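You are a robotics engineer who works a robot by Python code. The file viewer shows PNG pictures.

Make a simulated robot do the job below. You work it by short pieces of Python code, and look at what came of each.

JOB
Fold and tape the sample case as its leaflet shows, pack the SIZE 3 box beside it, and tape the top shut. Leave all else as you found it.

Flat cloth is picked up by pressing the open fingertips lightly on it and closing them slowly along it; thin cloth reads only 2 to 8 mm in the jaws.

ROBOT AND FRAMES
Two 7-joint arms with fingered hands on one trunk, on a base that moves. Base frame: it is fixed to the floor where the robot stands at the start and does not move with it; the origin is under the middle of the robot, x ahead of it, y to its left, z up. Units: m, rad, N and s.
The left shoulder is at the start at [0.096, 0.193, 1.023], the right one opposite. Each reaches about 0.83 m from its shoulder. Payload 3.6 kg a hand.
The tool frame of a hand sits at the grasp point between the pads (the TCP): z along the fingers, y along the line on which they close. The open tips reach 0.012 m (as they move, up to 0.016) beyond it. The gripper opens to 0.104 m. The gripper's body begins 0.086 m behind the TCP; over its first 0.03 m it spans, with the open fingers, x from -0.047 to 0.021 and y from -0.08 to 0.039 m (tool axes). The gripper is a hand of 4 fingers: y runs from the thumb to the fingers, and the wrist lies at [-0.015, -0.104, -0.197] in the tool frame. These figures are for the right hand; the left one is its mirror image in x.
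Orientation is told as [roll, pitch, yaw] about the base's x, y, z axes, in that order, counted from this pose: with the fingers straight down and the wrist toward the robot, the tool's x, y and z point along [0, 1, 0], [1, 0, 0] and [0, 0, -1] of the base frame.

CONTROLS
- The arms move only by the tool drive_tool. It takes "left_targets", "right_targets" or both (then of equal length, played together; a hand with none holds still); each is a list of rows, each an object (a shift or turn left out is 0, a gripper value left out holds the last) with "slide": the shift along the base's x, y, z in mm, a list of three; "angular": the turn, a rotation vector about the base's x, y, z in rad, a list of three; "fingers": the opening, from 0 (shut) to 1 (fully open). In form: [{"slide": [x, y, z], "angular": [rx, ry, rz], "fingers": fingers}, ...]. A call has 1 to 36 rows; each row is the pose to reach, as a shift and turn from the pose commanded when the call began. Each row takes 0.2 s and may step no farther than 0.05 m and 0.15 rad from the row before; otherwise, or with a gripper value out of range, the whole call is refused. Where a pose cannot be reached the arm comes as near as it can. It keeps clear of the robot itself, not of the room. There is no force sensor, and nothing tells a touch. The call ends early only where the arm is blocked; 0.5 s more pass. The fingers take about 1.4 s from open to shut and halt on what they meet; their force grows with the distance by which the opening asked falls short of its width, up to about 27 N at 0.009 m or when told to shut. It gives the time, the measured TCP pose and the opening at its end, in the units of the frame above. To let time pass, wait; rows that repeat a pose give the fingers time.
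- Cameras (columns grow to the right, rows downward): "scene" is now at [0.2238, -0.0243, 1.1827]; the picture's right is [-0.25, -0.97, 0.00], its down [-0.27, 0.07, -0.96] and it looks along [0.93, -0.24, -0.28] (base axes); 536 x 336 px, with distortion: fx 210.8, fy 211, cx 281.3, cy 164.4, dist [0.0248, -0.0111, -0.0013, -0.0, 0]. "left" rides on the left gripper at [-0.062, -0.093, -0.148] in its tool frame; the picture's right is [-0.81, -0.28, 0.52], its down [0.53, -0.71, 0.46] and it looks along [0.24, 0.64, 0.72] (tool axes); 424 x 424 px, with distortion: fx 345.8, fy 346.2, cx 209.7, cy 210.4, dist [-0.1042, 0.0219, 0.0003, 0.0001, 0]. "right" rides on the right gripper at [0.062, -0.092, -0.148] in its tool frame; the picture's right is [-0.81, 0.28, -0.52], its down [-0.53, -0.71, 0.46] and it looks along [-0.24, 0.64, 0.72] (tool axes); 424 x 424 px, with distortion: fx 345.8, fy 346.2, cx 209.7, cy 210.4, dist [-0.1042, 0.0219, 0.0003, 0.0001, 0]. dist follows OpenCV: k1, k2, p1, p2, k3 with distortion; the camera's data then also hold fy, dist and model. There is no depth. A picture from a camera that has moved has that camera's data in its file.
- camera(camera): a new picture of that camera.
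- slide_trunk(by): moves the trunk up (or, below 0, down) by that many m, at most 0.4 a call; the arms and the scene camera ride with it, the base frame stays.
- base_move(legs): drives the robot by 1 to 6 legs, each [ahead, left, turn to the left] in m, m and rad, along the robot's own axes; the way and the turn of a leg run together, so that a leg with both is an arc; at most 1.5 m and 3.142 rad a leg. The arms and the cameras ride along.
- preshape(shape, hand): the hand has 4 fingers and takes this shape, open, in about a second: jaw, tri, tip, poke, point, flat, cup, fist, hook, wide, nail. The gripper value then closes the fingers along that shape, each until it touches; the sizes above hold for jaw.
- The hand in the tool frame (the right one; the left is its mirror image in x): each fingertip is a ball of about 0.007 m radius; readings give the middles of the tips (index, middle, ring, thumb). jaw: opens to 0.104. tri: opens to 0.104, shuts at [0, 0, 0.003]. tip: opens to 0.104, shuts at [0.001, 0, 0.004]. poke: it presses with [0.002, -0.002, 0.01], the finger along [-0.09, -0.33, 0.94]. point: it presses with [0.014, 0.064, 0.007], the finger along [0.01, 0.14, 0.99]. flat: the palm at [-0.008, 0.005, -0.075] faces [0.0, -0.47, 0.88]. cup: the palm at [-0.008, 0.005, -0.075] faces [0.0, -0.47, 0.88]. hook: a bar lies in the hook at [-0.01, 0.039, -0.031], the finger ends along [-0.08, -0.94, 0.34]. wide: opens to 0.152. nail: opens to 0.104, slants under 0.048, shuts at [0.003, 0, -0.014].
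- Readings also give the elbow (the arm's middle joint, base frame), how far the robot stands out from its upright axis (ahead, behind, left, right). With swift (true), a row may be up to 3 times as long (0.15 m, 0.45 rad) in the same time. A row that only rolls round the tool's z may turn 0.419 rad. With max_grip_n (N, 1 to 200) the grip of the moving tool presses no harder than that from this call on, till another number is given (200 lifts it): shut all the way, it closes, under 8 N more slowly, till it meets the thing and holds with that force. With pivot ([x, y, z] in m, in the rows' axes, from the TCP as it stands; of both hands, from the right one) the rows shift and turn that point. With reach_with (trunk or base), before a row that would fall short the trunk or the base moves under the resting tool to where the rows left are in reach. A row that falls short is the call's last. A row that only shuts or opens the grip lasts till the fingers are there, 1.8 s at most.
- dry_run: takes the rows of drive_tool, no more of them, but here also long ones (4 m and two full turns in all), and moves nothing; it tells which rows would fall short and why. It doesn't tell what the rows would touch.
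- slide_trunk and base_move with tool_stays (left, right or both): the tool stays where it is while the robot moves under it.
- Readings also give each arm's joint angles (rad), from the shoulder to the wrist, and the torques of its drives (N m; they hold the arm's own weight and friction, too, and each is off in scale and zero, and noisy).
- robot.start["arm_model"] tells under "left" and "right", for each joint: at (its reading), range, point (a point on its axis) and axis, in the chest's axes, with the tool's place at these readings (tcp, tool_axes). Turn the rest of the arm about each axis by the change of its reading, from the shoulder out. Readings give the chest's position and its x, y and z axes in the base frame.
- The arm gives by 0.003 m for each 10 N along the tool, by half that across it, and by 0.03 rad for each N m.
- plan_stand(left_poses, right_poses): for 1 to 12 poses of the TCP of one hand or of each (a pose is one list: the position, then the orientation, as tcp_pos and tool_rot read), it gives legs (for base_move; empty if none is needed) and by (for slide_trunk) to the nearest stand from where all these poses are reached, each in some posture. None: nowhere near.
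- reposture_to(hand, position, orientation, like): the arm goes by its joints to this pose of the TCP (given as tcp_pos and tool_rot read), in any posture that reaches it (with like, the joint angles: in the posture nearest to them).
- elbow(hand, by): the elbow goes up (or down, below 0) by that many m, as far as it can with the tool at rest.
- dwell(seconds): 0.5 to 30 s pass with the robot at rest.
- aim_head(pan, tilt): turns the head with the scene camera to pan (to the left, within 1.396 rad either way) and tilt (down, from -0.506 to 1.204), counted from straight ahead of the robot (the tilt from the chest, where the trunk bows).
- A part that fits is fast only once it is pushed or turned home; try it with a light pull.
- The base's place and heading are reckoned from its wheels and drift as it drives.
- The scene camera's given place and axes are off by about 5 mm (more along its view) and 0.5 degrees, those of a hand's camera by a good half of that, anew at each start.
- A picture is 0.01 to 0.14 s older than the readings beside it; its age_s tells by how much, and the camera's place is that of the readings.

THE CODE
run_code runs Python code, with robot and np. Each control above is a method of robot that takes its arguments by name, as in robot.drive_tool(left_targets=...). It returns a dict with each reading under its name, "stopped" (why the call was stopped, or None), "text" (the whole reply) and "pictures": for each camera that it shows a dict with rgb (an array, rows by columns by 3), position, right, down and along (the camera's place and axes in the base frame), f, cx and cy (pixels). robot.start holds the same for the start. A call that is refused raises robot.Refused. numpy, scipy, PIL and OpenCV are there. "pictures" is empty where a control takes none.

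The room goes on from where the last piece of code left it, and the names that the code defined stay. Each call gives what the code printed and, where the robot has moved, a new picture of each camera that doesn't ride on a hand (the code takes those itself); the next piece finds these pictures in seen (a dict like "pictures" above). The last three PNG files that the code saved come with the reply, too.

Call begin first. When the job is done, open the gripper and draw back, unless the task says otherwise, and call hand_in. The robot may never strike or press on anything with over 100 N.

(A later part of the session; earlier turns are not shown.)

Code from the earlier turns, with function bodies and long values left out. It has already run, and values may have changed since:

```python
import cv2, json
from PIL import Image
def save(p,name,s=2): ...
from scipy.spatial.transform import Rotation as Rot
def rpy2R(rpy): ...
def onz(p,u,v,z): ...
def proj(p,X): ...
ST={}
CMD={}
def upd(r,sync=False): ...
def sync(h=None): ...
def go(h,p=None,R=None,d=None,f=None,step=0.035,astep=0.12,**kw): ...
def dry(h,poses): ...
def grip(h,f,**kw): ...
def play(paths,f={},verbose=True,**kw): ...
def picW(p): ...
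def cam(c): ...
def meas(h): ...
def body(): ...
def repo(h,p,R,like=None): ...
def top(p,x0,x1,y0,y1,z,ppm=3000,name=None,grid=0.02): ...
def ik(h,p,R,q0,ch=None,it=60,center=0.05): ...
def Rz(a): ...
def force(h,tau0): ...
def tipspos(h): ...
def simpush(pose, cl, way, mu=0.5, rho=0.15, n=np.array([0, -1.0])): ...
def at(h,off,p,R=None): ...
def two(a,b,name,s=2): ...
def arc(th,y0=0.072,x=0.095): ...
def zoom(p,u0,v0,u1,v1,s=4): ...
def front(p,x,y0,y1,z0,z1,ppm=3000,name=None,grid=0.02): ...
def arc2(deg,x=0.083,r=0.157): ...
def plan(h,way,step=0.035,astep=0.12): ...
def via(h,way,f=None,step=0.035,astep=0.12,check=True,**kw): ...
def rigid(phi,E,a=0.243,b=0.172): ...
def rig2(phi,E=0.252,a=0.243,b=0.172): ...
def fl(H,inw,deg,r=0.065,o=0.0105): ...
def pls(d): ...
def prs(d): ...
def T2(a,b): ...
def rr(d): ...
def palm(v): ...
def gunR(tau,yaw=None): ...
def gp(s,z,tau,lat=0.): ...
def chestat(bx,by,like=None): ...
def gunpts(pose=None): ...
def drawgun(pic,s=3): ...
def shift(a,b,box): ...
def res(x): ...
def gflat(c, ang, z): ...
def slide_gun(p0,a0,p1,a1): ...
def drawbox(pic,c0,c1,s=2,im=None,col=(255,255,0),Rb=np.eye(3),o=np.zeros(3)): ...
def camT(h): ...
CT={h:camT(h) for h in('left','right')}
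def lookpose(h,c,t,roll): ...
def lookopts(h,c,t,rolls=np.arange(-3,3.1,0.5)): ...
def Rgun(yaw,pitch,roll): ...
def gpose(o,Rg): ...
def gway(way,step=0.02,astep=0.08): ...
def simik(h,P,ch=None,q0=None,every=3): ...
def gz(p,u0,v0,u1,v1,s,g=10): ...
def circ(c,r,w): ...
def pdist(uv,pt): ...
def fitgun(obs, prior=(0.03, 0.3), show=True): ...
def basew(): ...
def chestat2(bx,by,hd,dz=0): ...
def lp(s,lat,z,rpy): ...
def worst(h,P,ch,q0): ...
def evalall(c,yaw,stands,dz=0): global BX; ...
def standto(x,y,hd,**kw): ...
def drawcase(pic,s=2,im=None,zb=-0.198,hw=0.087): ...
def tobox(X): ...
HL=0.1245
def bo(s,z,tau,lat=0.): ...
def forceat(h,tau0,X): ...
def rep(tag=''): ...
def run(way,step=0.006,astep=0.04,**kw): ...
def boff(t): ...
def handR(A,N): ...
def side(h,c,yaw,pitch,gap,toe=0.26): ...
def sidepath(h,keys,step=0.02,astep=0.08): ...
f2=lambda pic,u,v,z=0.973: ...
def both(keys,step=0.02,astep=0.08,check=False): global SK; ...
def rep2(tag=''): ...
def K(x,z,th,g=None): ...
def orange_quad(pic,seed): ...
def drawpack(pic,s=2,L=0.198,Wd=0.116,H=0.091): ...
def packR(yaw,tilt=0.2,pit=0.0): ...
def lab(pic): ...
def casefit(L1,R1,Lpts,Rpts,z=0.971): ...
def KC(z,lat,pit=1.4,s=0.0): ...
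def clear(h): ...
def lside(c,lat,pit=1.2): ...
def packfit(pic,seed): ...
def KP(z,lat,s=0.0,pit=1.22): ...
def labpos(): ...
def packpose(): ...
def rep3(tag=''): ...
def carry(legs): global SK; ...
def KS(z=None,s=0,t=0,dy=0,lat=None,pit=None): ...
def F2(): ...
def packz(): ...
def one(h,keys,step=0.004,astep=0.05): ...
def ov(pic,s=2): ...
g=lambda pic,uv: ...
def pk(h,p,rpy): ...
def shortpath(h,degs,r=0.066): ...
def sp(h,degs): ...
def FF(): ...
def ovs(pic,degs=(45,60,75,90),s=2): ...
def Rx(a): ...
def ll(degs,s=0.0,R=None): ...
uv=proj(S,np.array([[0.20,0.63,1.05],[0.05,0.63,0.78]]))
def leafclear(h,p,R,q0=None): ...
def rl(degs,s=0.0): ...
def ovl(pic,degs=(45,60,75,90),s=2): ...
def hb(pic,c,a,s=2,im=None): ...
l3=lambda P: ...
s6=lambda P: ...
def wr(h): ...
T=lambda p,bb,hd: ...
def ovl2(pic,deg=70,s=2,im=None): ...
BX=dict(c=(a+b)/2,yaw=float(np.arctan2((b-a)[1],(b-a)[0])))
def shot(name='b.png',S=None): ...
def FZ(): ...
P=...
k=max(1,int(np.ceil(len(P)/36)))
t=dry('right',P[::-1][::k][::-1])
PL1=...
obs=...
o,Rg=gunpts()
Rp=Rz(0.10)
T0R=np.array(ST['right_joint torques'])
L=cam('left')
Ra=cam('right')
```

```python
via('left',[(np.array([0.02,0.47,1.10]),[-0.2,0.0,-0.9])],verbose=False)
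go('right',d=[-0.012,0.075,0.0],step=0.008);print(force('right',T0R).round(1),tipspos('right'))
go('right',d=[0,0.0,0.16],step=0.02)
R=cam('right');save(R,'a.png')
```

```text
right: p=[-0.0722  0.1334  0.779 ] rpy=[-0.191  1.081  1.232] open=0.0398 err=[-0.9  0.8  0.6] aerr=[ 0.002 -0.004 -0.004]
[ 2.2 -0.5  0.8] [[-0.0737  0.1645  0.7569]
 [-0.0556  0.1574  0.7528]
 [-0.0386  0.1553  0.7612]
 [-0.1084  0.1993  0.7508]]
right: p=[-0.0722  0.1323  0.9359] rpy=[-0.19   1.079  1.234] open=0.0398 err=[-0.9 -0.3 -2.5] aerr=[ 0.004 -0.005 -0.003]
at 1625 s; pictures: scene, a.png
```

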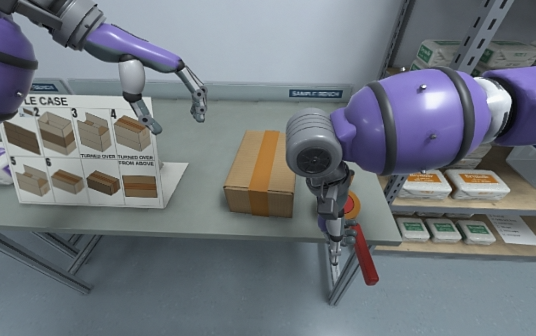

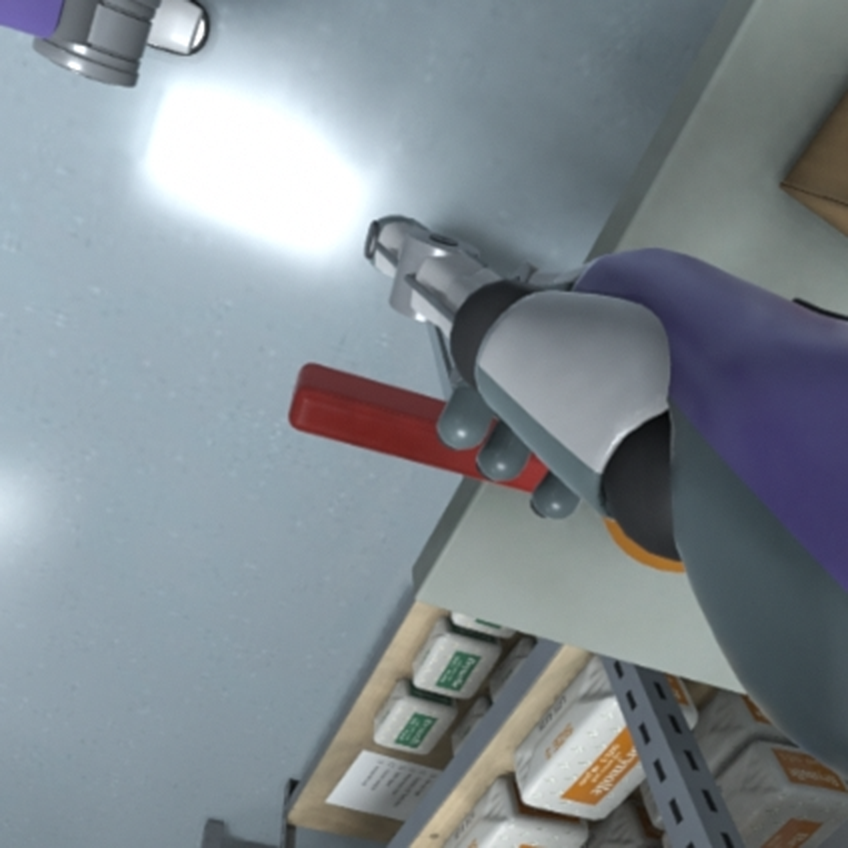

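```python
f=lambda pic,uv,z:onz(pic,uv[0]/2-.25,uv[1]/2-.25,z)
a=f(R,(295,428),0.823);b=f(R,(528,492),0.823);print(a,b,np.arctan2((b-a)[1],(b-a)[0]));print(f(R,(314,364),0.795),f(R,(440,402),0.795),'corner',f(R,(416,598),0.78))
go('right',d=[0.0,0,0.03],verbose=False)
upd(robot.preshape(shape='jaw',hand='right'));sync('right')
qR=np.array(ST['right_joint angles'])
for st in((-0.44,0.266,0.067,0),(-0.38,0.30,0.067,0),(-0.28,0.28,0.067,0),(-0.27,0.27,0.15,0)):
    ch=chestat2(*st);qq=qR.copy();out=[]
    for x in(-0.02,0.05,0.12,0.19,0.26,0.333):
        qq,e,mg,pts=ik('right',np.array([x,0.115,0.809]),rpy2R([0,0,1.571+0.13]),qq,ch);out.append((round(mg,2) if e<0.002 else -round(e,3),round(float(qq[3]),2)))
    print(st,out,pts[3].round(2),pts[5].round(2))
```

```text
[-0.1011  0.0929  0.823 ] [0.0071 0.1051 0.823 ] 0.11262072359100016
[-0.1021  0.1115  0.795 ] [-0.0418  0.118   0.795 ] corner [ 0.0075 -0.0056  0.78  ]
(-0.44, 0.266, 0.067, 0) [(0.65, 1.87), (0.92, 1.56), (0.75, 1.16), (0.36, 0.4), (-0.069, 0.4), (-0.142, 0.4)] [-0.06  0.03  1.09] [0.23 0.03 1.03]
(-0.38, 0.3, 0.067, 0) [(0.45, 2.06), (0.72, 1.8), (0.84, 1.48), (0.69, 1.05), (-0.016, 0.41), (-0.088, 0.41)] [-0.    0.04  1.08] [0.28 0.03 1.03]
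(-0.28, 0.28, 0.067, 0) [(0.12, 2.4), (0.33, 2.18), (0.58, 1.94), (0.87, 1.64), (0.78, 1.28), (0.61, 0.68)] [ 0.08 -0.01  1.07] [0.36 0.01 1.01]
(-0.27, 0.27, 0.15, 0) [(0.05, 2.47), (0.25, 2.27), (0.48, 2.03), (0.76, 1.75), (0.84, 1.42), (0.68, 0.94)] [ 0.08 -0.05  1.06] [0.36 0.01 1.01]
at 1627 s; pictures: scene
```

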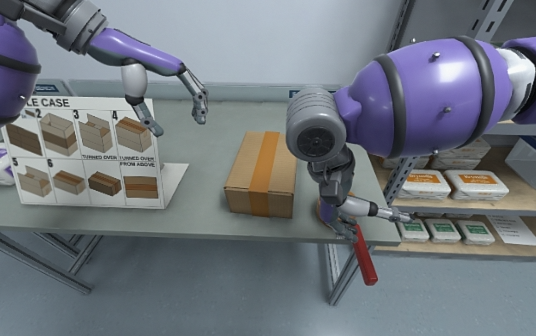

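```python
print(via('right',[(np.array([-0.02,0.111,0.93]),[0,0,1.571+0.11])],f=0.45))
Rg_=rpy2R([0,0,1.571+0.11])
go('right',p=[-0.02,0.111,0.85],step=0.02,verbose=False)
R=cam('right');Image.fromarray(hb(R,[-0.042,0.1085],0.11)).save('b.png');print(tipspos('right'))
```

```text
right: p=[-0.0199  0.1109  0.9283] rpy=[-0.005  0.004  1.681] open=0.0478 err=[ 0.1 -0.1 -1.7] aerr=[-0.003 -0.005  0.   ]
True
[[-0.028   0.1427  0.8452]
 [-0.0115  0.1441  0.8463]
 [ 0.0048  0.1462  0.8487]
 [-0.0159  0.0815  0.8465]]
at 1632 s; pictures: scene, b.png
```

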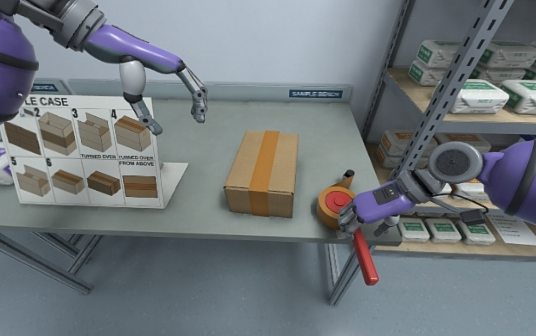

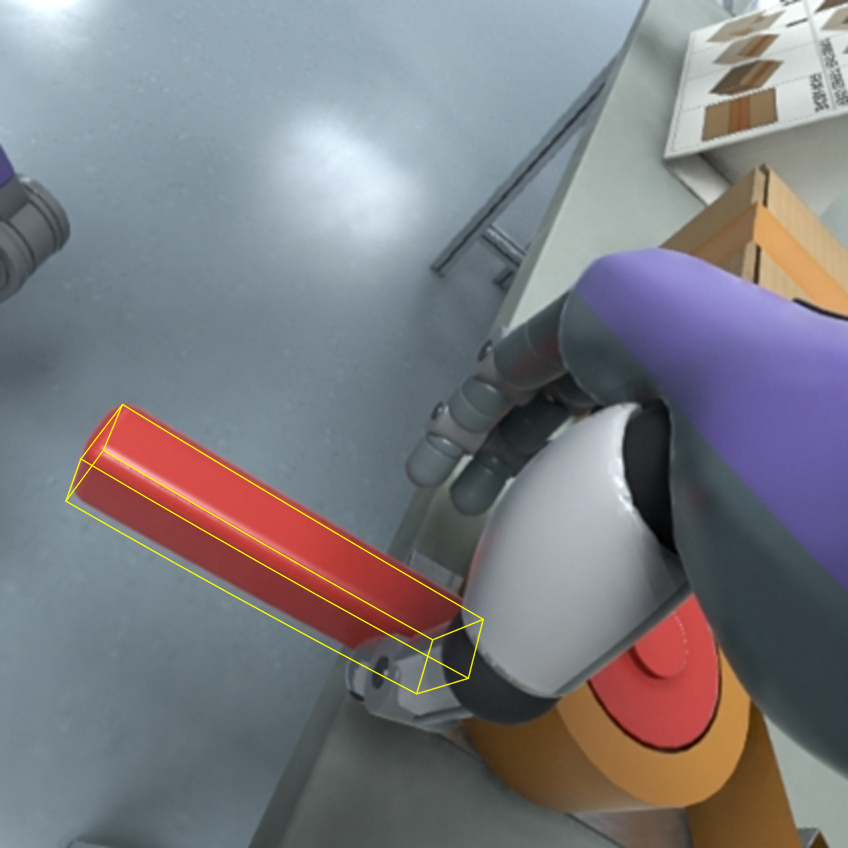

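```python
Ga=slide_gun([-0.025,0.111],0.11,[0.125,0.111],0.14)
save(Ga,'b.png')
```

```text
[[0.0062, 0.0143, 0.0034], [-0.0118, 0.0147, 0.0047], [-0.0279, 0.0145, -0.0003], [0.0007, -0.0184, 0.003]]
right: p=[0.125  0.1117 0.8088] rpy=[-0.001  0.     1.716] open=0.0162 err=[ 0.   0.7 -0.7] aerr=[ 0.    -0.001  0.005]
at 1645 s; pictures: scene, a.png, b.png
```

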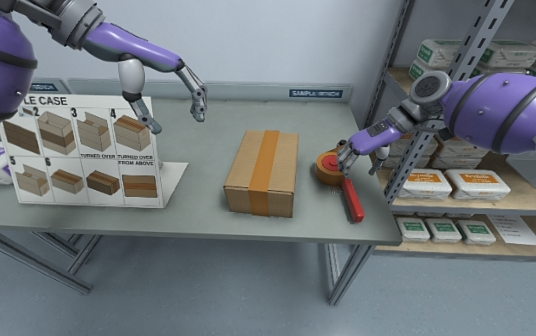

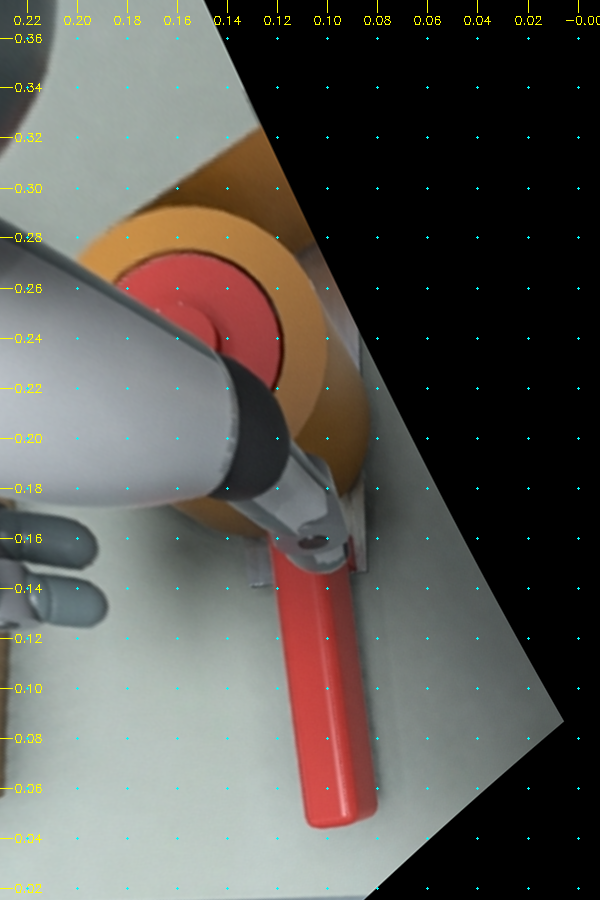

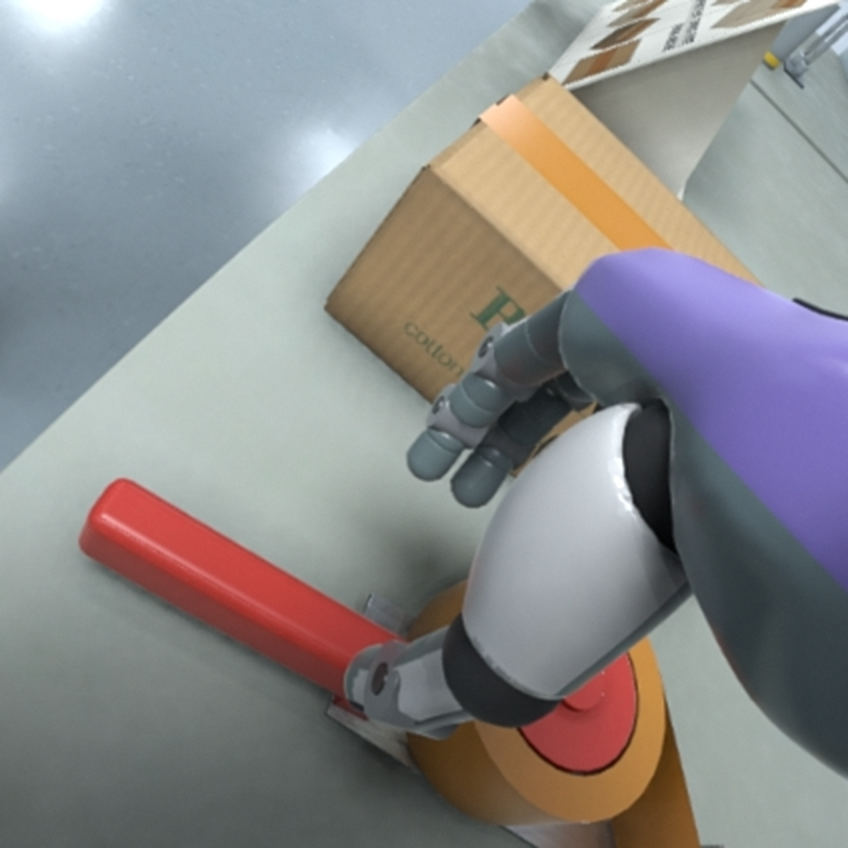

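```python
go('right',d=[-0.06,-0.01,0.04],verbose=False)
standto(-0.265,0.27,0.13)
via('right',[(np.array([0.13,0.106,0.90]),[0,0,1.571+0.12])])
Ga=cam('right');top(Ga,-0.02,0.36,-0.03,0.24,0.823,2500,'a.png');save(Ga,'b.png')
```

```text
None []
base [-0.2644  0.273 ] 0.134 chest [-0.2135  0.2812  1.1773] bow 0.49 travel [-0.401, 0.135] elbows [-0.042   0.7224  1.0994] [ 0.0507 -0.1261  1.1579]
right: p=[0.1285 0.1084 0.9012] rpy=[-0.001  0.     1.687] open=0.0516 err=[-1.5  2.4  1.2] aerr=[ 0.    -0.001 -0.004]
at 1649 s; pictures: scene, a.png, b.png
```

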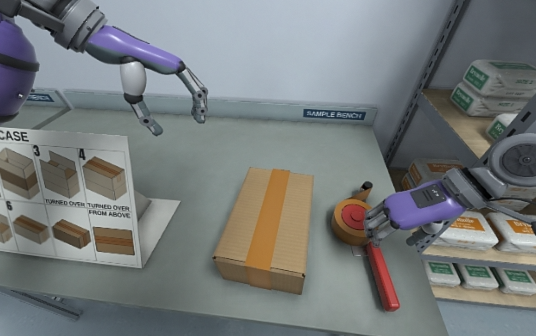

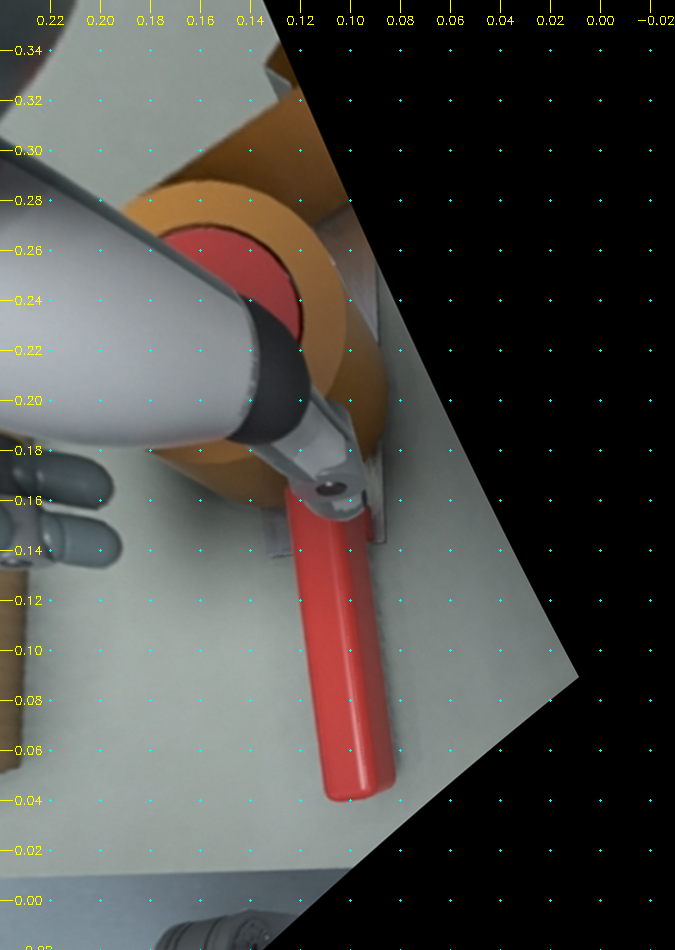

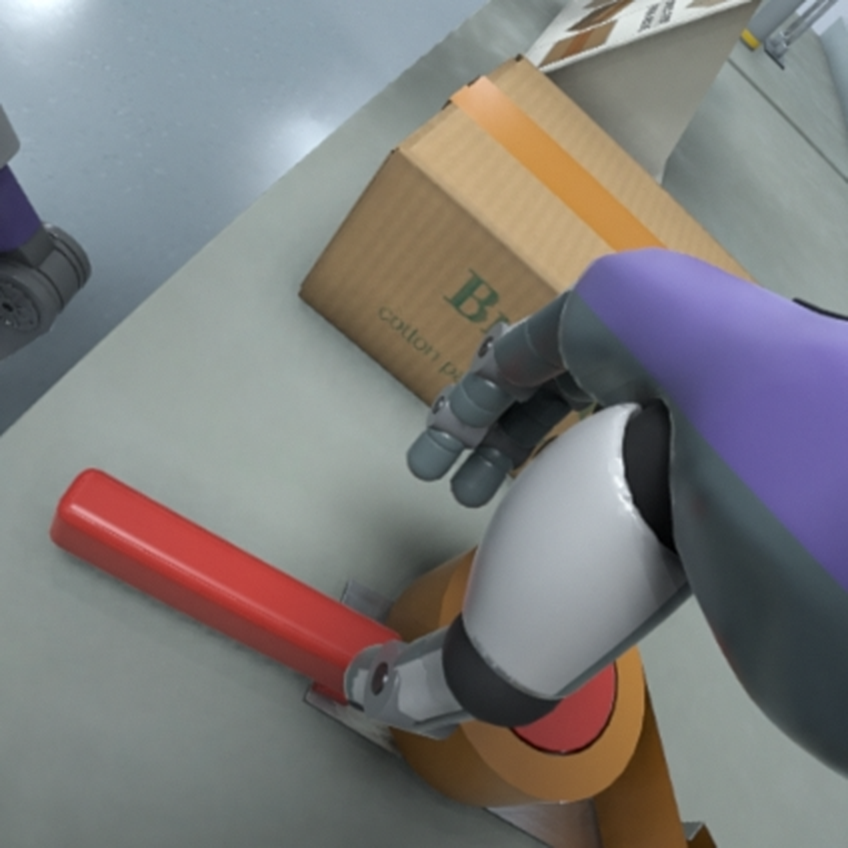

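```python
print(dry('right',plan('right',[([0.119,0.112,0.809],[0,0,1.571+0.125]),([0.329,0.115,0.8095],[0,0,1.571+0.19]),([0.329,0.11,0.90],[0,0,1.571+0.19])]))[:40])
Ga=slide_gun([0.119,0.112],0.125,[0.329,0.115],0.19);body()
save(Ga,'b.png')
```

```text
every row is in reach
right fingertips a
[[0.0064, 0.0135, 0.0039], [-0.0111, 0.0146, 0.0032], [-0.0283, 0.0139, 0.0008], [-0.0006, -0.0178, 0.0029]]
right: p=[0.3292 0.1143 0.8102] rpy=[ 0.002 -0.007  1.757] open=0.0152 err=[ 0.2 -0.7  0.7] aerr=[ 0.007  0.003 -0.004]
base [-0.264  0.273] 0.134 chest [-0.2146  0.2827  1.1797] bow 0.49 travel [-0.401, 0.135] elbows [-0.0412  0.7207  1.1017] [ 0.0889 -0.0754  1.1445]
at 1663 s; pictures: scene, a.png, b.png
```

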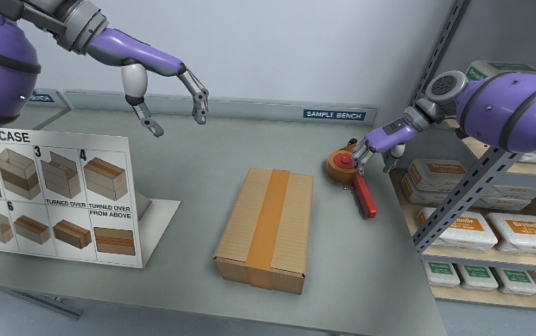

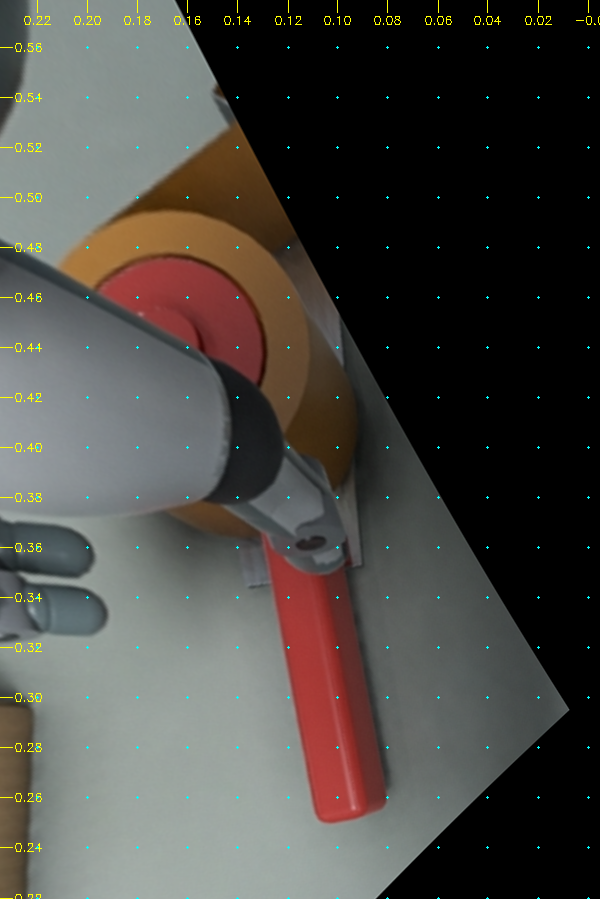

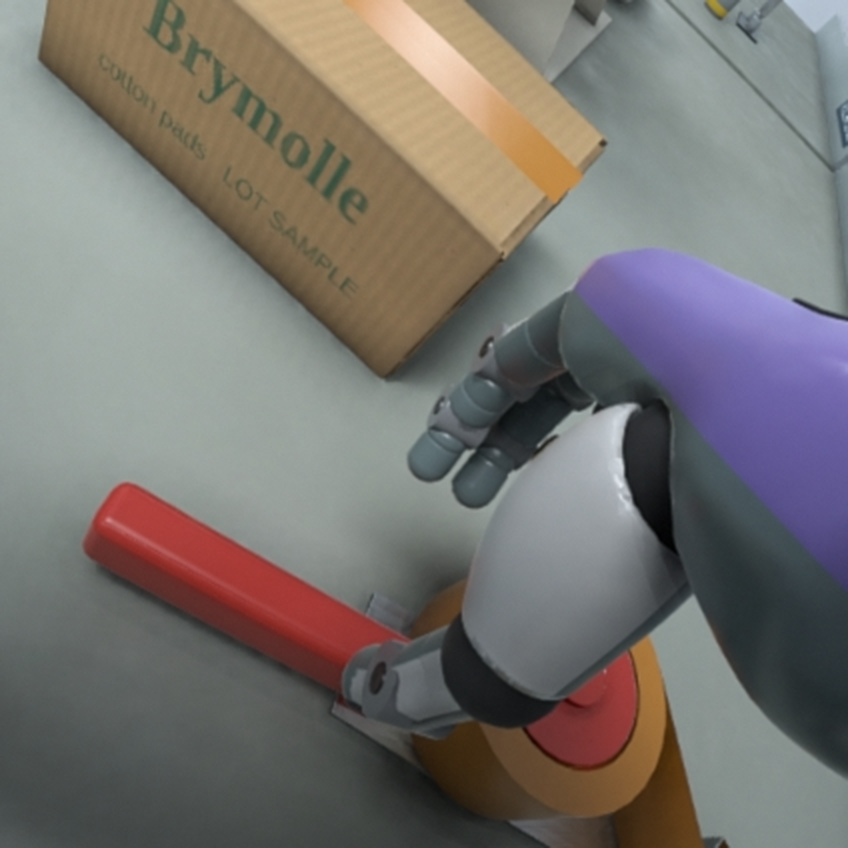

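```python
go('right',d=[-0.02,0.01,0.05],verbose=False)
for c in([0.40,0.17,1.06],[0.44,0.20,1.08]):
    print(c);lookopts('right',c,[0.33,0.33,0.80])
```

```text
[0.4, 0.17, 1.06]
-2.0 [0.385 0.286 0.917] [-0.41  0.6  -3.13] [ 1.92  0.38 -1.42  1.    1.71 -1.43 -2.67] 0.33 wrist [0.37 0.22 1.13]
-1.5 [0.393 0.273 0.908] [-0.24  0.36  2.82] [ 1.96  0.11 -1.45  0.44  1.78 -1.6  -2.47] 0.41 wrist [0.41 0.23 1.13]
1.5 [0.327 0.247 0.91 ] [1.12 0.72 0.65] [ 1.76  0.31 -1.17  0.35  2.02 -1.61  0.2 ] 0.31 wrist [0.41 0.08 1.03]
2.0 [0.325 0.262 0.919] [1.13 1.   0.24] [ 1.69  0.6  -1.26  0.98  2.07 -1.3   0.97] 0.71 wrist [0.37 0.08 1.04]
2.5 [0.332 0.277 0.926] [ 0.81  1.24 -0.47] [ 1.78  0.72 -1.45  1.26  2.05 -1.07  1.63] 0.81 wrist [0.34 0.1  1.07]
[0.44, 0.2, 1.08]
2.5 [0.348 0.278 0.941] [ 0.73  1.21 -0.25] [ 1.84  0.46 -1.36  0.78  2.04 -1.44  1.24] 0.57 wrist [0.4  0.12 1.09]
3.0 [0.357 0.293 0.944] [-0.02  1.22 -1.39] [ 1.92  0.54 -1.51  1.04  2.01 -1.28  1.91] 0.72 wrist [0.37 0.14 1.11]
at 1664 s; pictures: scene
```

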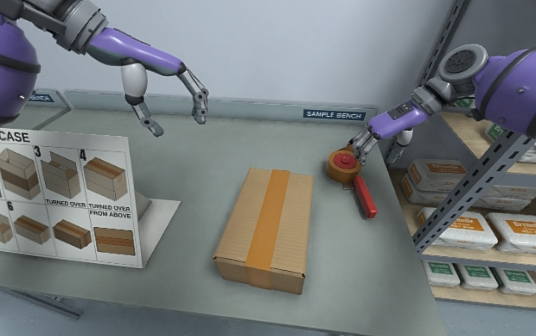

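```python
FW=BX['c']+Rz(BX['yaw'])@[HL,0,-0.05];best=[]
q0=np.array(ST['right_joint angles'])
for c in([0.44,0.20,1.10],[0.43,0.26,1.10],[0.42,0.22,1.09]):
  for t in([0.33,0.33,0.8],[0.25,0.30,0.8],[0.30,0.42,0.8],[0.22,0.38,0.8],[0.22,0.25,0.8],[0.30,0.25,0.8]):
    for ro in(2.0,2.5,3.0,-2.8):
        p,Rr=lookpose('right',c,t,ro);qq,e,mg,pts=ik('right',p,Rr,np.array([1.85,0.5,-1.4,1.0,2.0,-1.3,1.5]))
        if e>0.002 or mg<0.3: continue
        Rc=Rr@CT['right'][1];d=(FW-np.array(c))@Rc;u,v=209.7+345.8*d[0]/d[2],210.4+346*d[1]/d[2]
        if 50<u<170 and 50<v<370 or (50<u<350 and 40<v<90): best.append((c,t,ro,round(u),round(v),p.round(2),qq.round(2)))
for b in best: print(b)
```

```text
([0.44, 0.2, 1.1], [0.25, 0.3, 0.8], 3.0, 134, 204, array([0.32, 0.26, 0.97]), array([ 1.94,  0.48, -1.43,  0.82,  2.07, -1.66,  1.49]))
([0.44, 0.2, 1.1], [0.25, 0.3, 0.8], -2.8, 140, 240, array([0.33, 0.27, 0.97]), array([ 2.  ,  0.51, -1.51,  1.  ,  2.03, -1.58,  2.09]))
([0.44, 0.2, 1.1], [0.22, 0.38, 0.8], -2.8, 167, 189, array([0.33, 0.3 , 0.99]), array([ 1.98,  0.5 , -1.46,  1.01,  2.11, -1.52,  2.32]))
([0.44, 0.2, 1.1], [0.3, 0.25, 0.8], 3.0, 97, 244, array([0.33, 0.23, 0.95]), array([ 1.96,  0.45, -1.48,  0.74,  1.96, -1.65,  1.27]))
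([0.44, 0.2, 1.1], [0.3, 0.25, 0.8], -2.8, 125, 293, array([0.34, 0.25, 0.95]), array([ 2.01,  0.52, -1.55,  1.  ,  1.91, -1.54,  1.91]))
([0.43, 0.26, 1.1], [0.25, 0.3, 0.8], -2.8, 136, 219, array([0.31, 0.3 , 0.96]), array([ 2.01,  0.39, -1.54,  0.92,  1.98, -1.63,  1.87]))
([0.43, 0.26, 1.1], [0.3, 0.25, 0.8], -2.8, 97, 257, array([0.33, 0.27, 0.95]), array([ 2.02,  0.36, -1.57,  0.81,  1.87, -1.65,  1.47]))
([0.42, 0.22, 1.09], [0.33, 0.33, 0.8], 2.0, 164, 240, array([0.34, 0.27, 0.93]), array([ 1.84,  0.31, -1.28,  0.51,  1.95, -1.58,  0.65]))
([0.42, 0.22, 1.09], [0.25, 0.3, 0.8], 3.0, 130, 198, array([0.3 , 0.27, 0.96]), array([ 1.91,  0.51, -1.45,  0.97,  2.03, -1.59,  1.53]))
([0.42, 0.22, 1.09], [0.25, 0.3, 0.8], -2.8, 133, 236, array([0.31, 0.29, 0.96]), array([ 1.99,  0.54, -1.53,  1.13,  1.99, -1.51,  2.13]))
([0.42, 0.22, 1.09], [0.22, 0.38, 0.8], -2.8, 163, 183, array([0.32, 0.32, 0.98]), array([ 1.97,  0.52, -1.49,  1.15,  2.08, -1.43,  2.39]))
([0.42, 0.22, 1.09], [0.22, 0.25, 0.8], -2.8, 66, 219, array([0.29, 0.25, 0.96]), array([ 2.01,  0.51, -1.56,  1.  ,  2.02, -1.69,  1.78]))
([0.42, 0.22, 1.09], [0.3, 0.25, 0.8], 3.0, 85, 235, array([0.32, 0.24, 0.94]), array([ 1.94,  0.48, -1.49,  0.87,  1.92, -1.6 ,  1.25]))
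([0.42, 0.22, 1.09], [0.3, 0.25, 0.8], -2.8, 111, 290, array([0.33, 0.26, 0.94]), array([ 1.99,  0.54, -1.57,  1.12,  1.87, -1.49,  1.89]))
at 1664 s; pictures: none, as the robot has not moved
```

```python
p,Rr=lookpose('right',[0.44,0.2,1.11],[0.25,0.3,0.8],3.0)
go('right',p=[0.27,0.16,1.02],verbose=False)
repo('right',p+[-0.03,0,0.04],Rr,like=[1.94,0.5,-1.43,0.95,2.07,-1.66,1.49])
go('right',p=p,step=0.02)
R=cam('right');Image.fromarray(drawcase(R,3,zb=-0.107,hw=0.085)).save('a.png')
uv=proj(R,FW)[0].astype(int);Image.fromarray(cv2.resize(R['rgb'][max(0,uv[1]-110):uv[1]+90,max(0,uv[0]-90):uv[0]+110],None,fx=6,fy=6,interpolation=cv2.INTER_CUBIC)).save('b.png')
```

```text
None right: p=[0.2917 0.2585 1.0223] rpy=[-0.127  1.269 -1.113] open=0.0516 err=[-0.   0.   0.6] aerr=[-0.001  0.003 -0.005]
right: p=[0.3227 0.2584 0.9808] rpy=[-0.123  1.272 -1.106] open=0.0516 err=[ 1.  -0.1 -0.9] aerr=[ 0.002  0.003 -0.002]
Traceback (most recent call last):
  File "code277", line 6, in <module>
    R=cam('right');Image.fromarray(drawcase(R,3,zb=-0.107,hw=0.085)).save('a.png')
                                   ~~~~~~~~^^^^^^^^^^^^^^^^^^^^^^^^
  File "code122", line 2, in drawcase
    im=drawbox(pic,[-HL,-hw,zb],[HL,hw,0],s,im,(0,255,0),Rz(BX['yaw']),BX['c'])
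  File "code102", line 9, in drawbox
    uv=(proj(pic,X)+0.5)*s-0.5;cv2.polylines(im,[np.round(uv*16).astype(np.int32)],False,col,1,cv2.LINE_AA,4)
        ~~~~^^^^^^^
  File "code3", line 17, in proj
    X=np.atleast_2d(np.array(X,float)); Xc=(X-p['position'])@Rc(p)
                                                             ~~^^^
TypeError: 'numpy.ndarray' object is not callable
at 1669 s; pictures: scene
```

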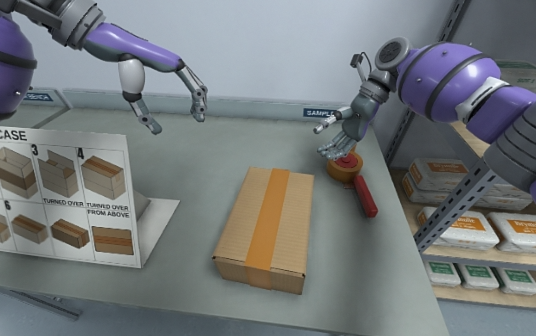

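```python
def Rc(p): return np.array([p['right'],p['down'],p['along']]).T
R=cam('right');Image.fromarray(drawcase(R,3,zb=-0.107,hw=0.085)).save('a.png')
uv=proj(R,FW)[0].astype(int);Image.fromarray(cv2.resize(R['rgb'][max(0,uv[1]-110):uv[1]+90,max(0,uv[0]-90):uv[0]+110],None,fx=6,fy=6,interpolation=cv2.INTER_CUBIC)).save('b.png')
```

```text
at 1669 s; pictures: a.png, b.png
```

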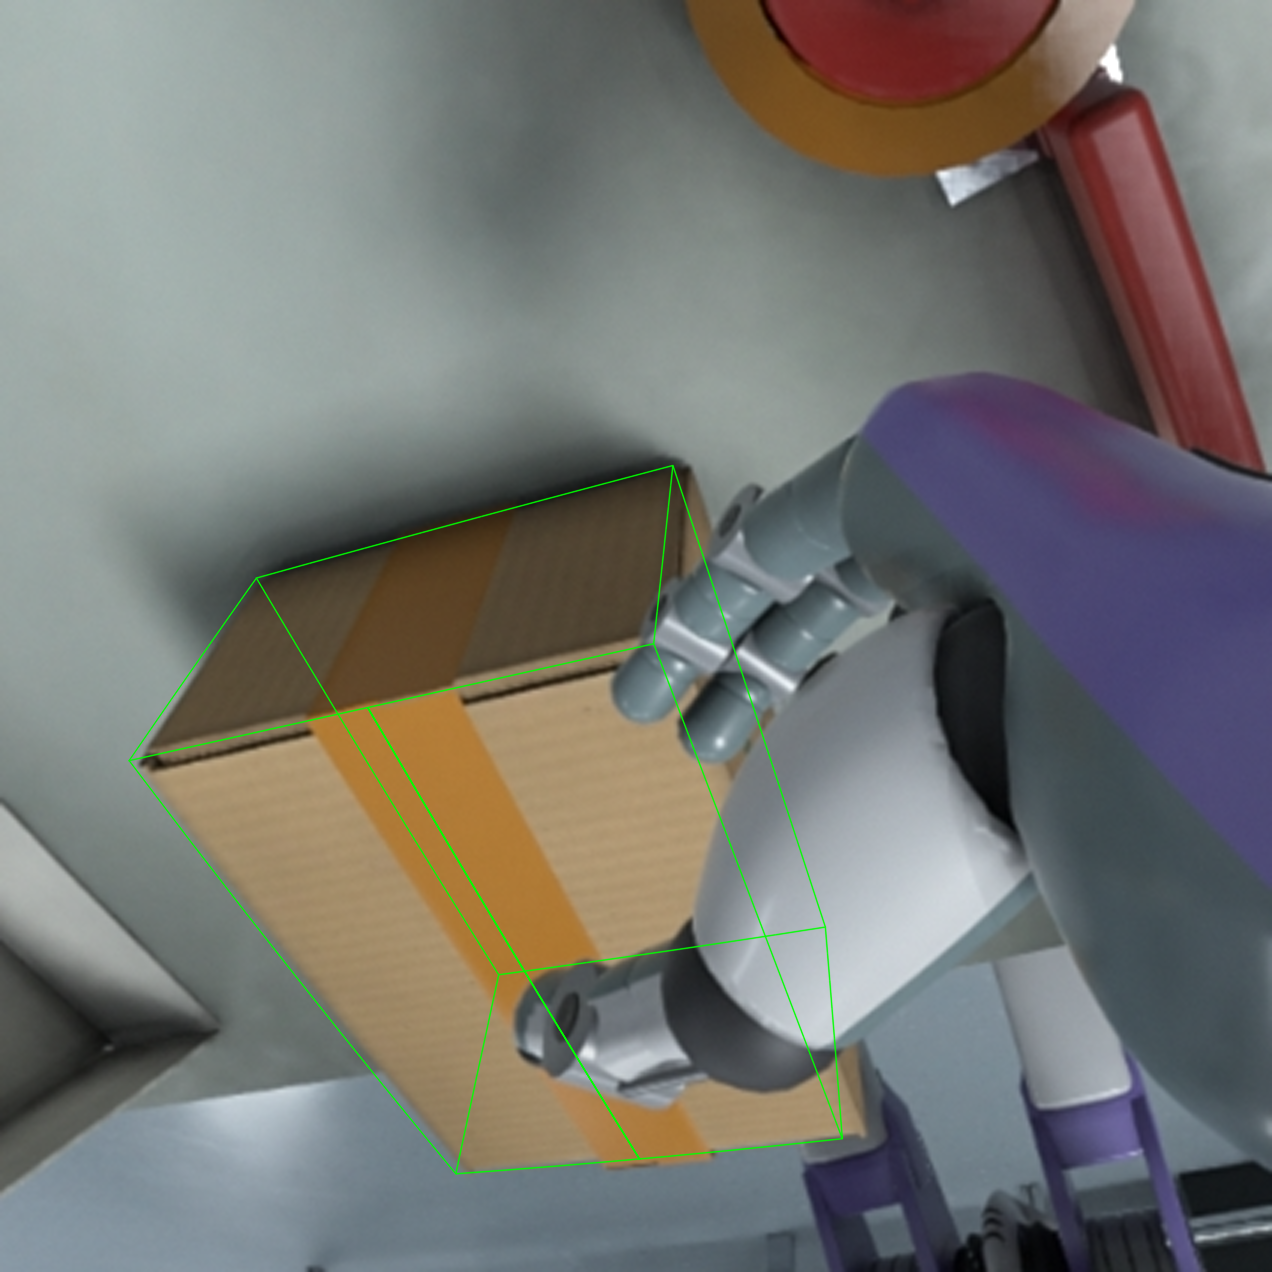

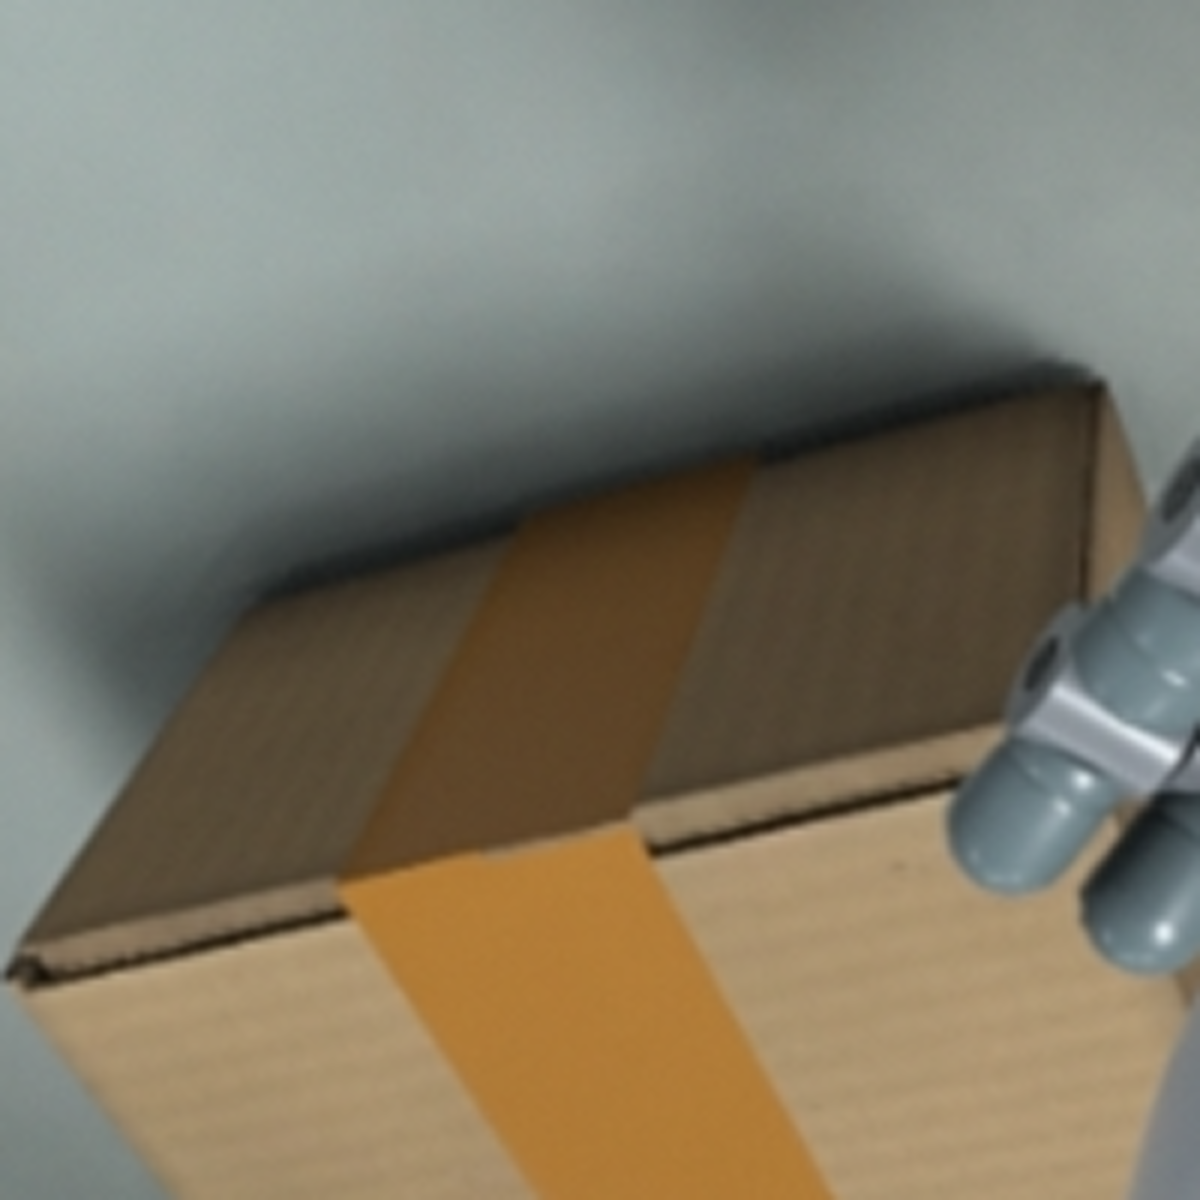

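```python
via('right',[(np.array([0.22,0.12,1.10]),CMD['right'][1])],verbose=False)
grip('right',1.0,verbose=False);grip('left',1.0,verbose=False)
upd(robot.base_move(legs=[[-0.42,0,0]]),True)
standto(-0.68,0.55,0.0)
via('left',[(np.array([-0.33,0.90,1.0]),[0,0,-0.2])],verbose=False)
print(dry('right',plan('right',[(np.array([-0.30,0.22,1.0]),CMD['right'][1])]))[:30])
via('right',[(np.array([-0.30,0.22,1.0]),CMD['right'][1])],verbose=False)
upd(robot.aim_head(pan=0.05,tilt=0.5));upd(robot.dwell(seconds=20))
S=cam('scene');save(S,'a.png',3)
S0=picW(robot.start['pictures']['scene']);save(S0,'b.png',3);print(S0['position'],S0['along'],S['position'])
```

```text
None []
base [-0.6783  0.5433] 0.0 chest [-0.6266  0.5426  1.1799] bow 0.49 travel [-0.404, 0.133] elbows [-0.3929  0.9531  1.1007] [-0.4233  0.0999  1.1721]
every row is in reach
right fi
[-0.6301  0.553   1.1827] [ 0.9463 -0.1598 -0.2813] [-0.4916  0.5484  1.3169]
at 1709 s; pictures: scene, a.png, b.png
```

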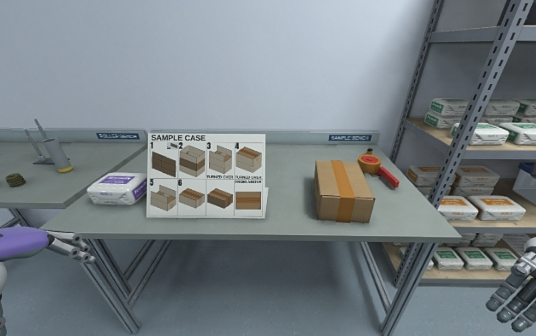

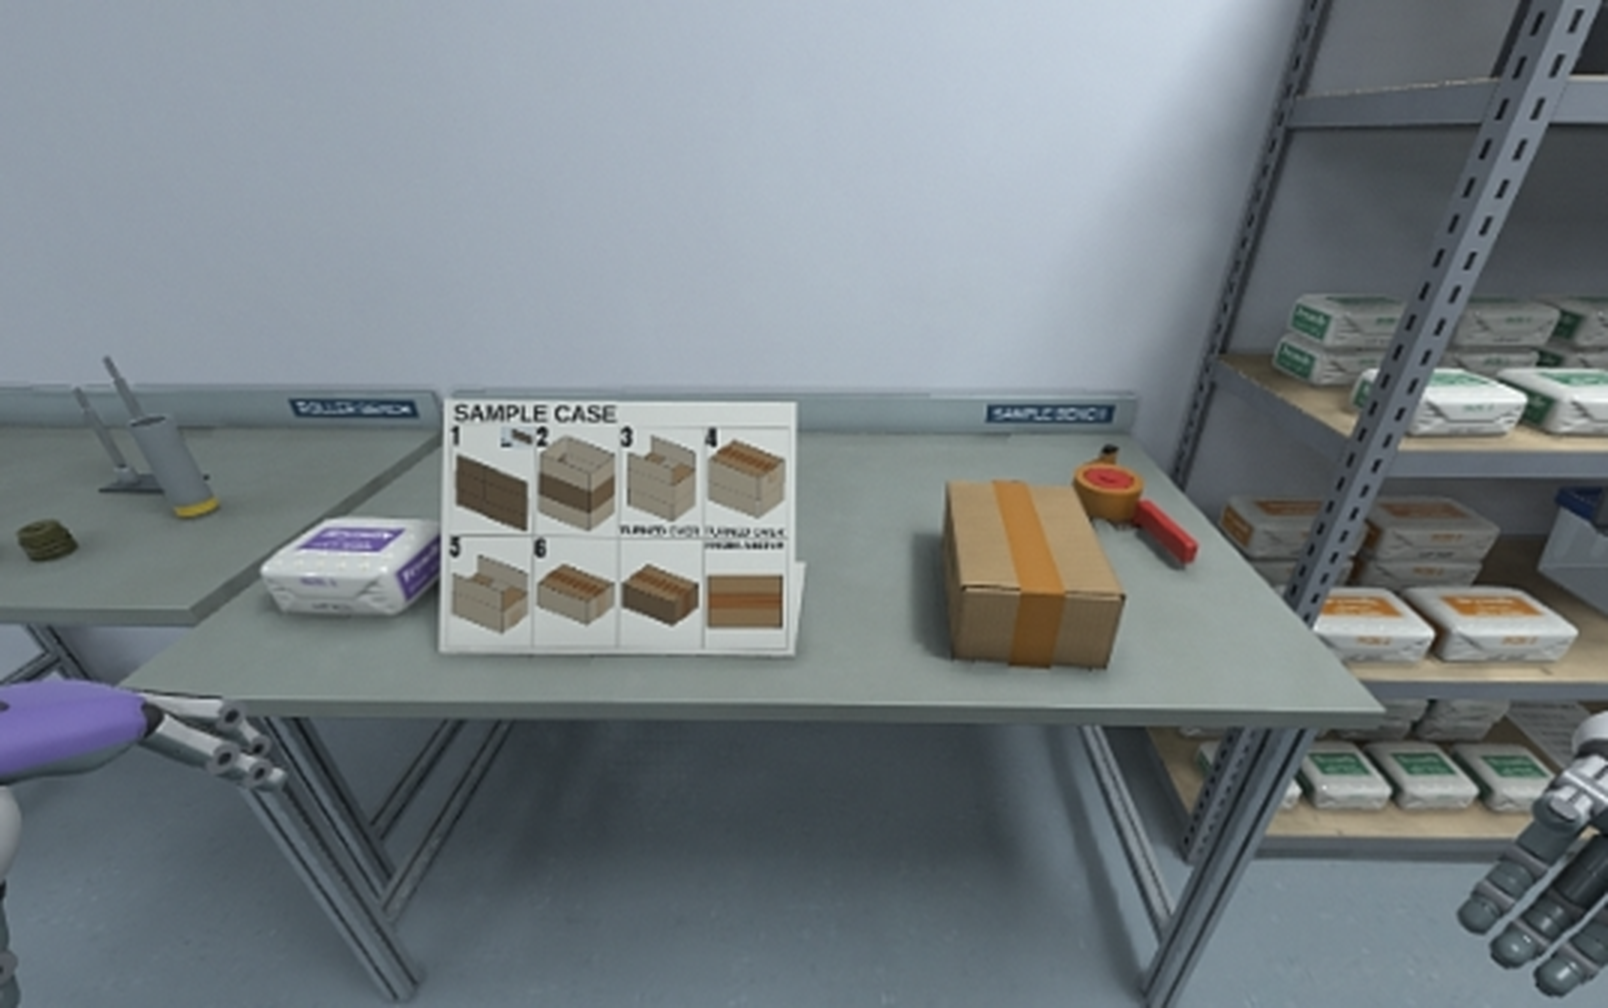

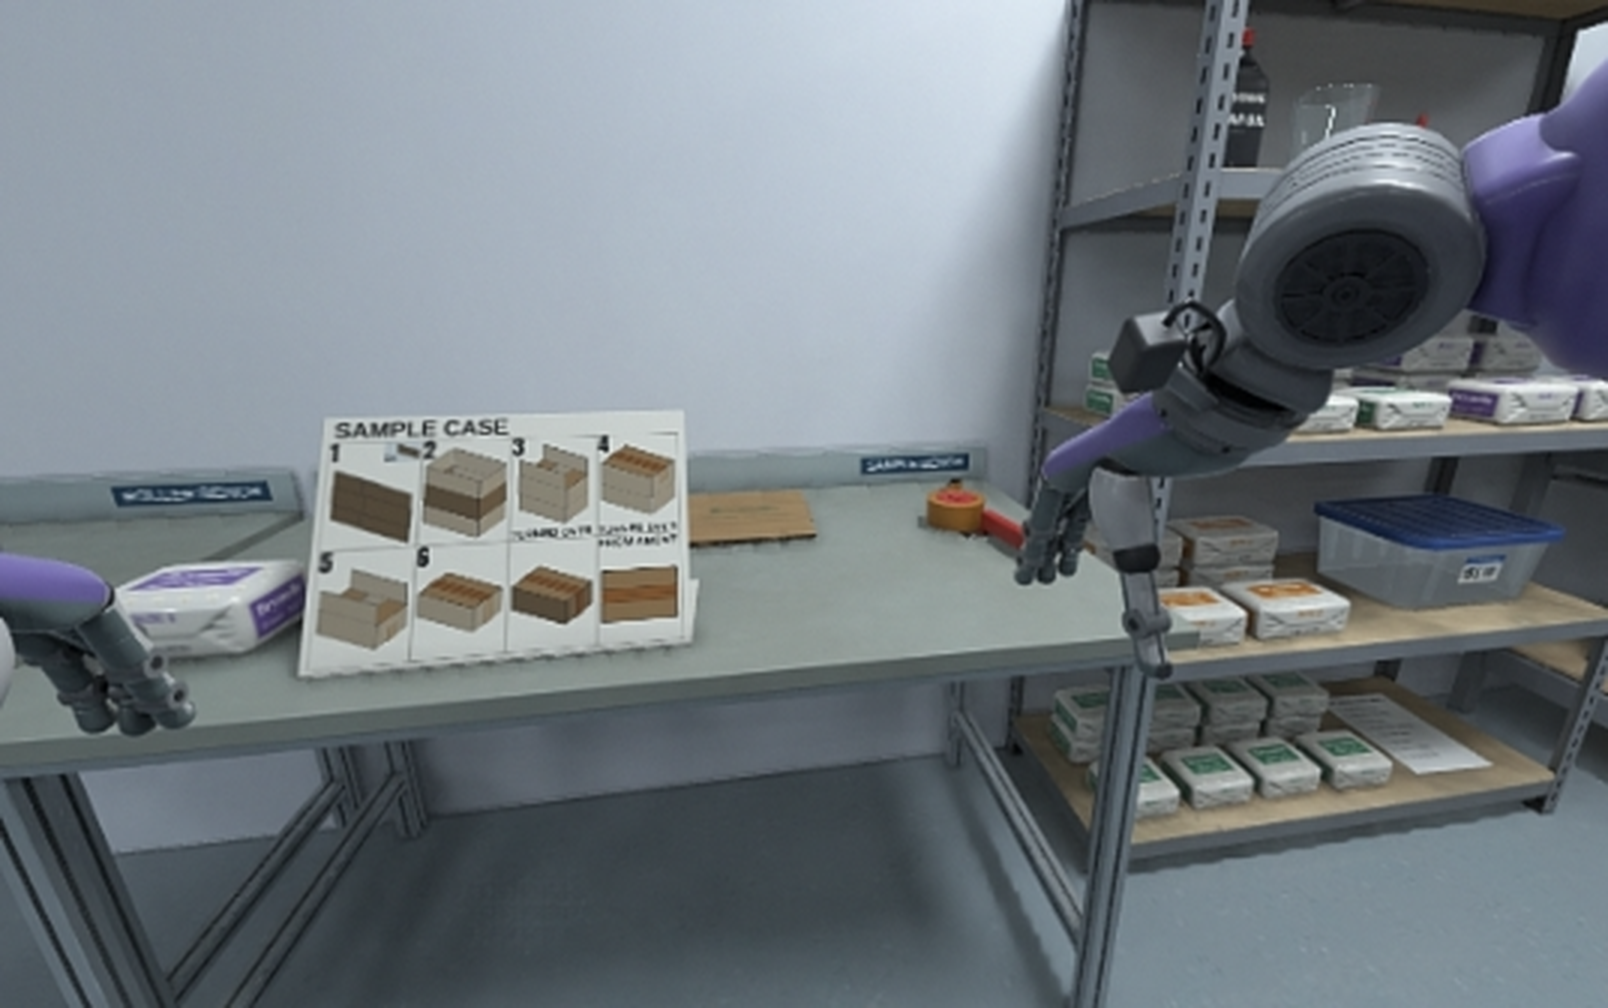

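```python
f3=lambda pic,uv,z:onz(pic,uv[0]/3-1/3,uv[1]/3-1/3,z)[:2].round(3)
for nm,a,b,z in(('leaflet left foot',(298,678),(439,654),0.78),('leaflet right foot',(684,642),(795,656),0.78),('gun knob',(956,495),(1108,477),0.838),('SIZE 2 label',(181,575),(350,535),0.85),('bench corner',(1198,631),(1383,710),0.78)):
    print(nm,f3(S0,a,z),f3(S,b,z))
print(ST['left_opening'], ST['right_opening'], meas('left')[0], meas('right')[0])
```

```text
leaflet left foot [0.098 1.056] [0.065 1.063]
leaflet right foot [0.107 0.634] [0.08  0.635]
gun knob [0.488 0.147] [0.462 0.158]
SIZE 2 label [0.263 1.268] [0.212 1.256]
bench corner [ 0.026 -0.022] [ 0.029 -0.009]
0.0988 0.1028 [-0.3294  0.9005  0.9991] [-0.301   0.221   0.9985]
at 1709 s; pictures: none, as the robot has not moved
```

```python
fb=lambda pic,uv,z:onz(pic,uv[0]/3-1/3+2.5,uv[1]/3-1/3+3,z)[:2].round(3)
for nm,a,b,z in(('leaflet left foot',(298,678),(439,654),0.78),('leaflet right foot',(684,642),(795,656),0.78),('bench edge at left foot',(300,719),(430,697),0.78),('bench edge at right foot',(690,675),(795,704),0.78),('gun knob',(956,495),(1108,477),0.838),('bench back corner',(988,481),(1134,434),0.78)):
    print(nm,fb(S0,a,z),fb(S,b,z))
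def bias(p):
    q_=dict(p);q_['cx']=p['cx']-2.5;q_['cy']=p['cy']-3;return q_
Image.fromarray(np.hstack([drawbox(bias(x),[0.11,1.11,0.78],[0.24,1.275,0.85],4,drawbox(bias(x),[0.37,0.106,0.78],[0.48,0.214,0.833],4),(0,255,0))[480:960,50:1750] for x in(S0,S)]).reshape(480,2,1700,3).transpose(1,0,2,3).reshape(960,1700,3)).save('a.png')
```

```text
leaflet left foot [0.077 1.036] [0.051 1.045]
leaflet right foot [0.083 0.623] [0.066 0.625]
bench edge at left foot [-0.003  0.989] [-0.013  1.016]
bench edge at right foot [0.009 0.612] [-0.006  0.617]
gun knob [0.43  0.153] [0.43  0.156]
bench back corner [ 0.7   -0.025] [ 0.736 -0.006]
at 1709 s; pictures: a.png
```

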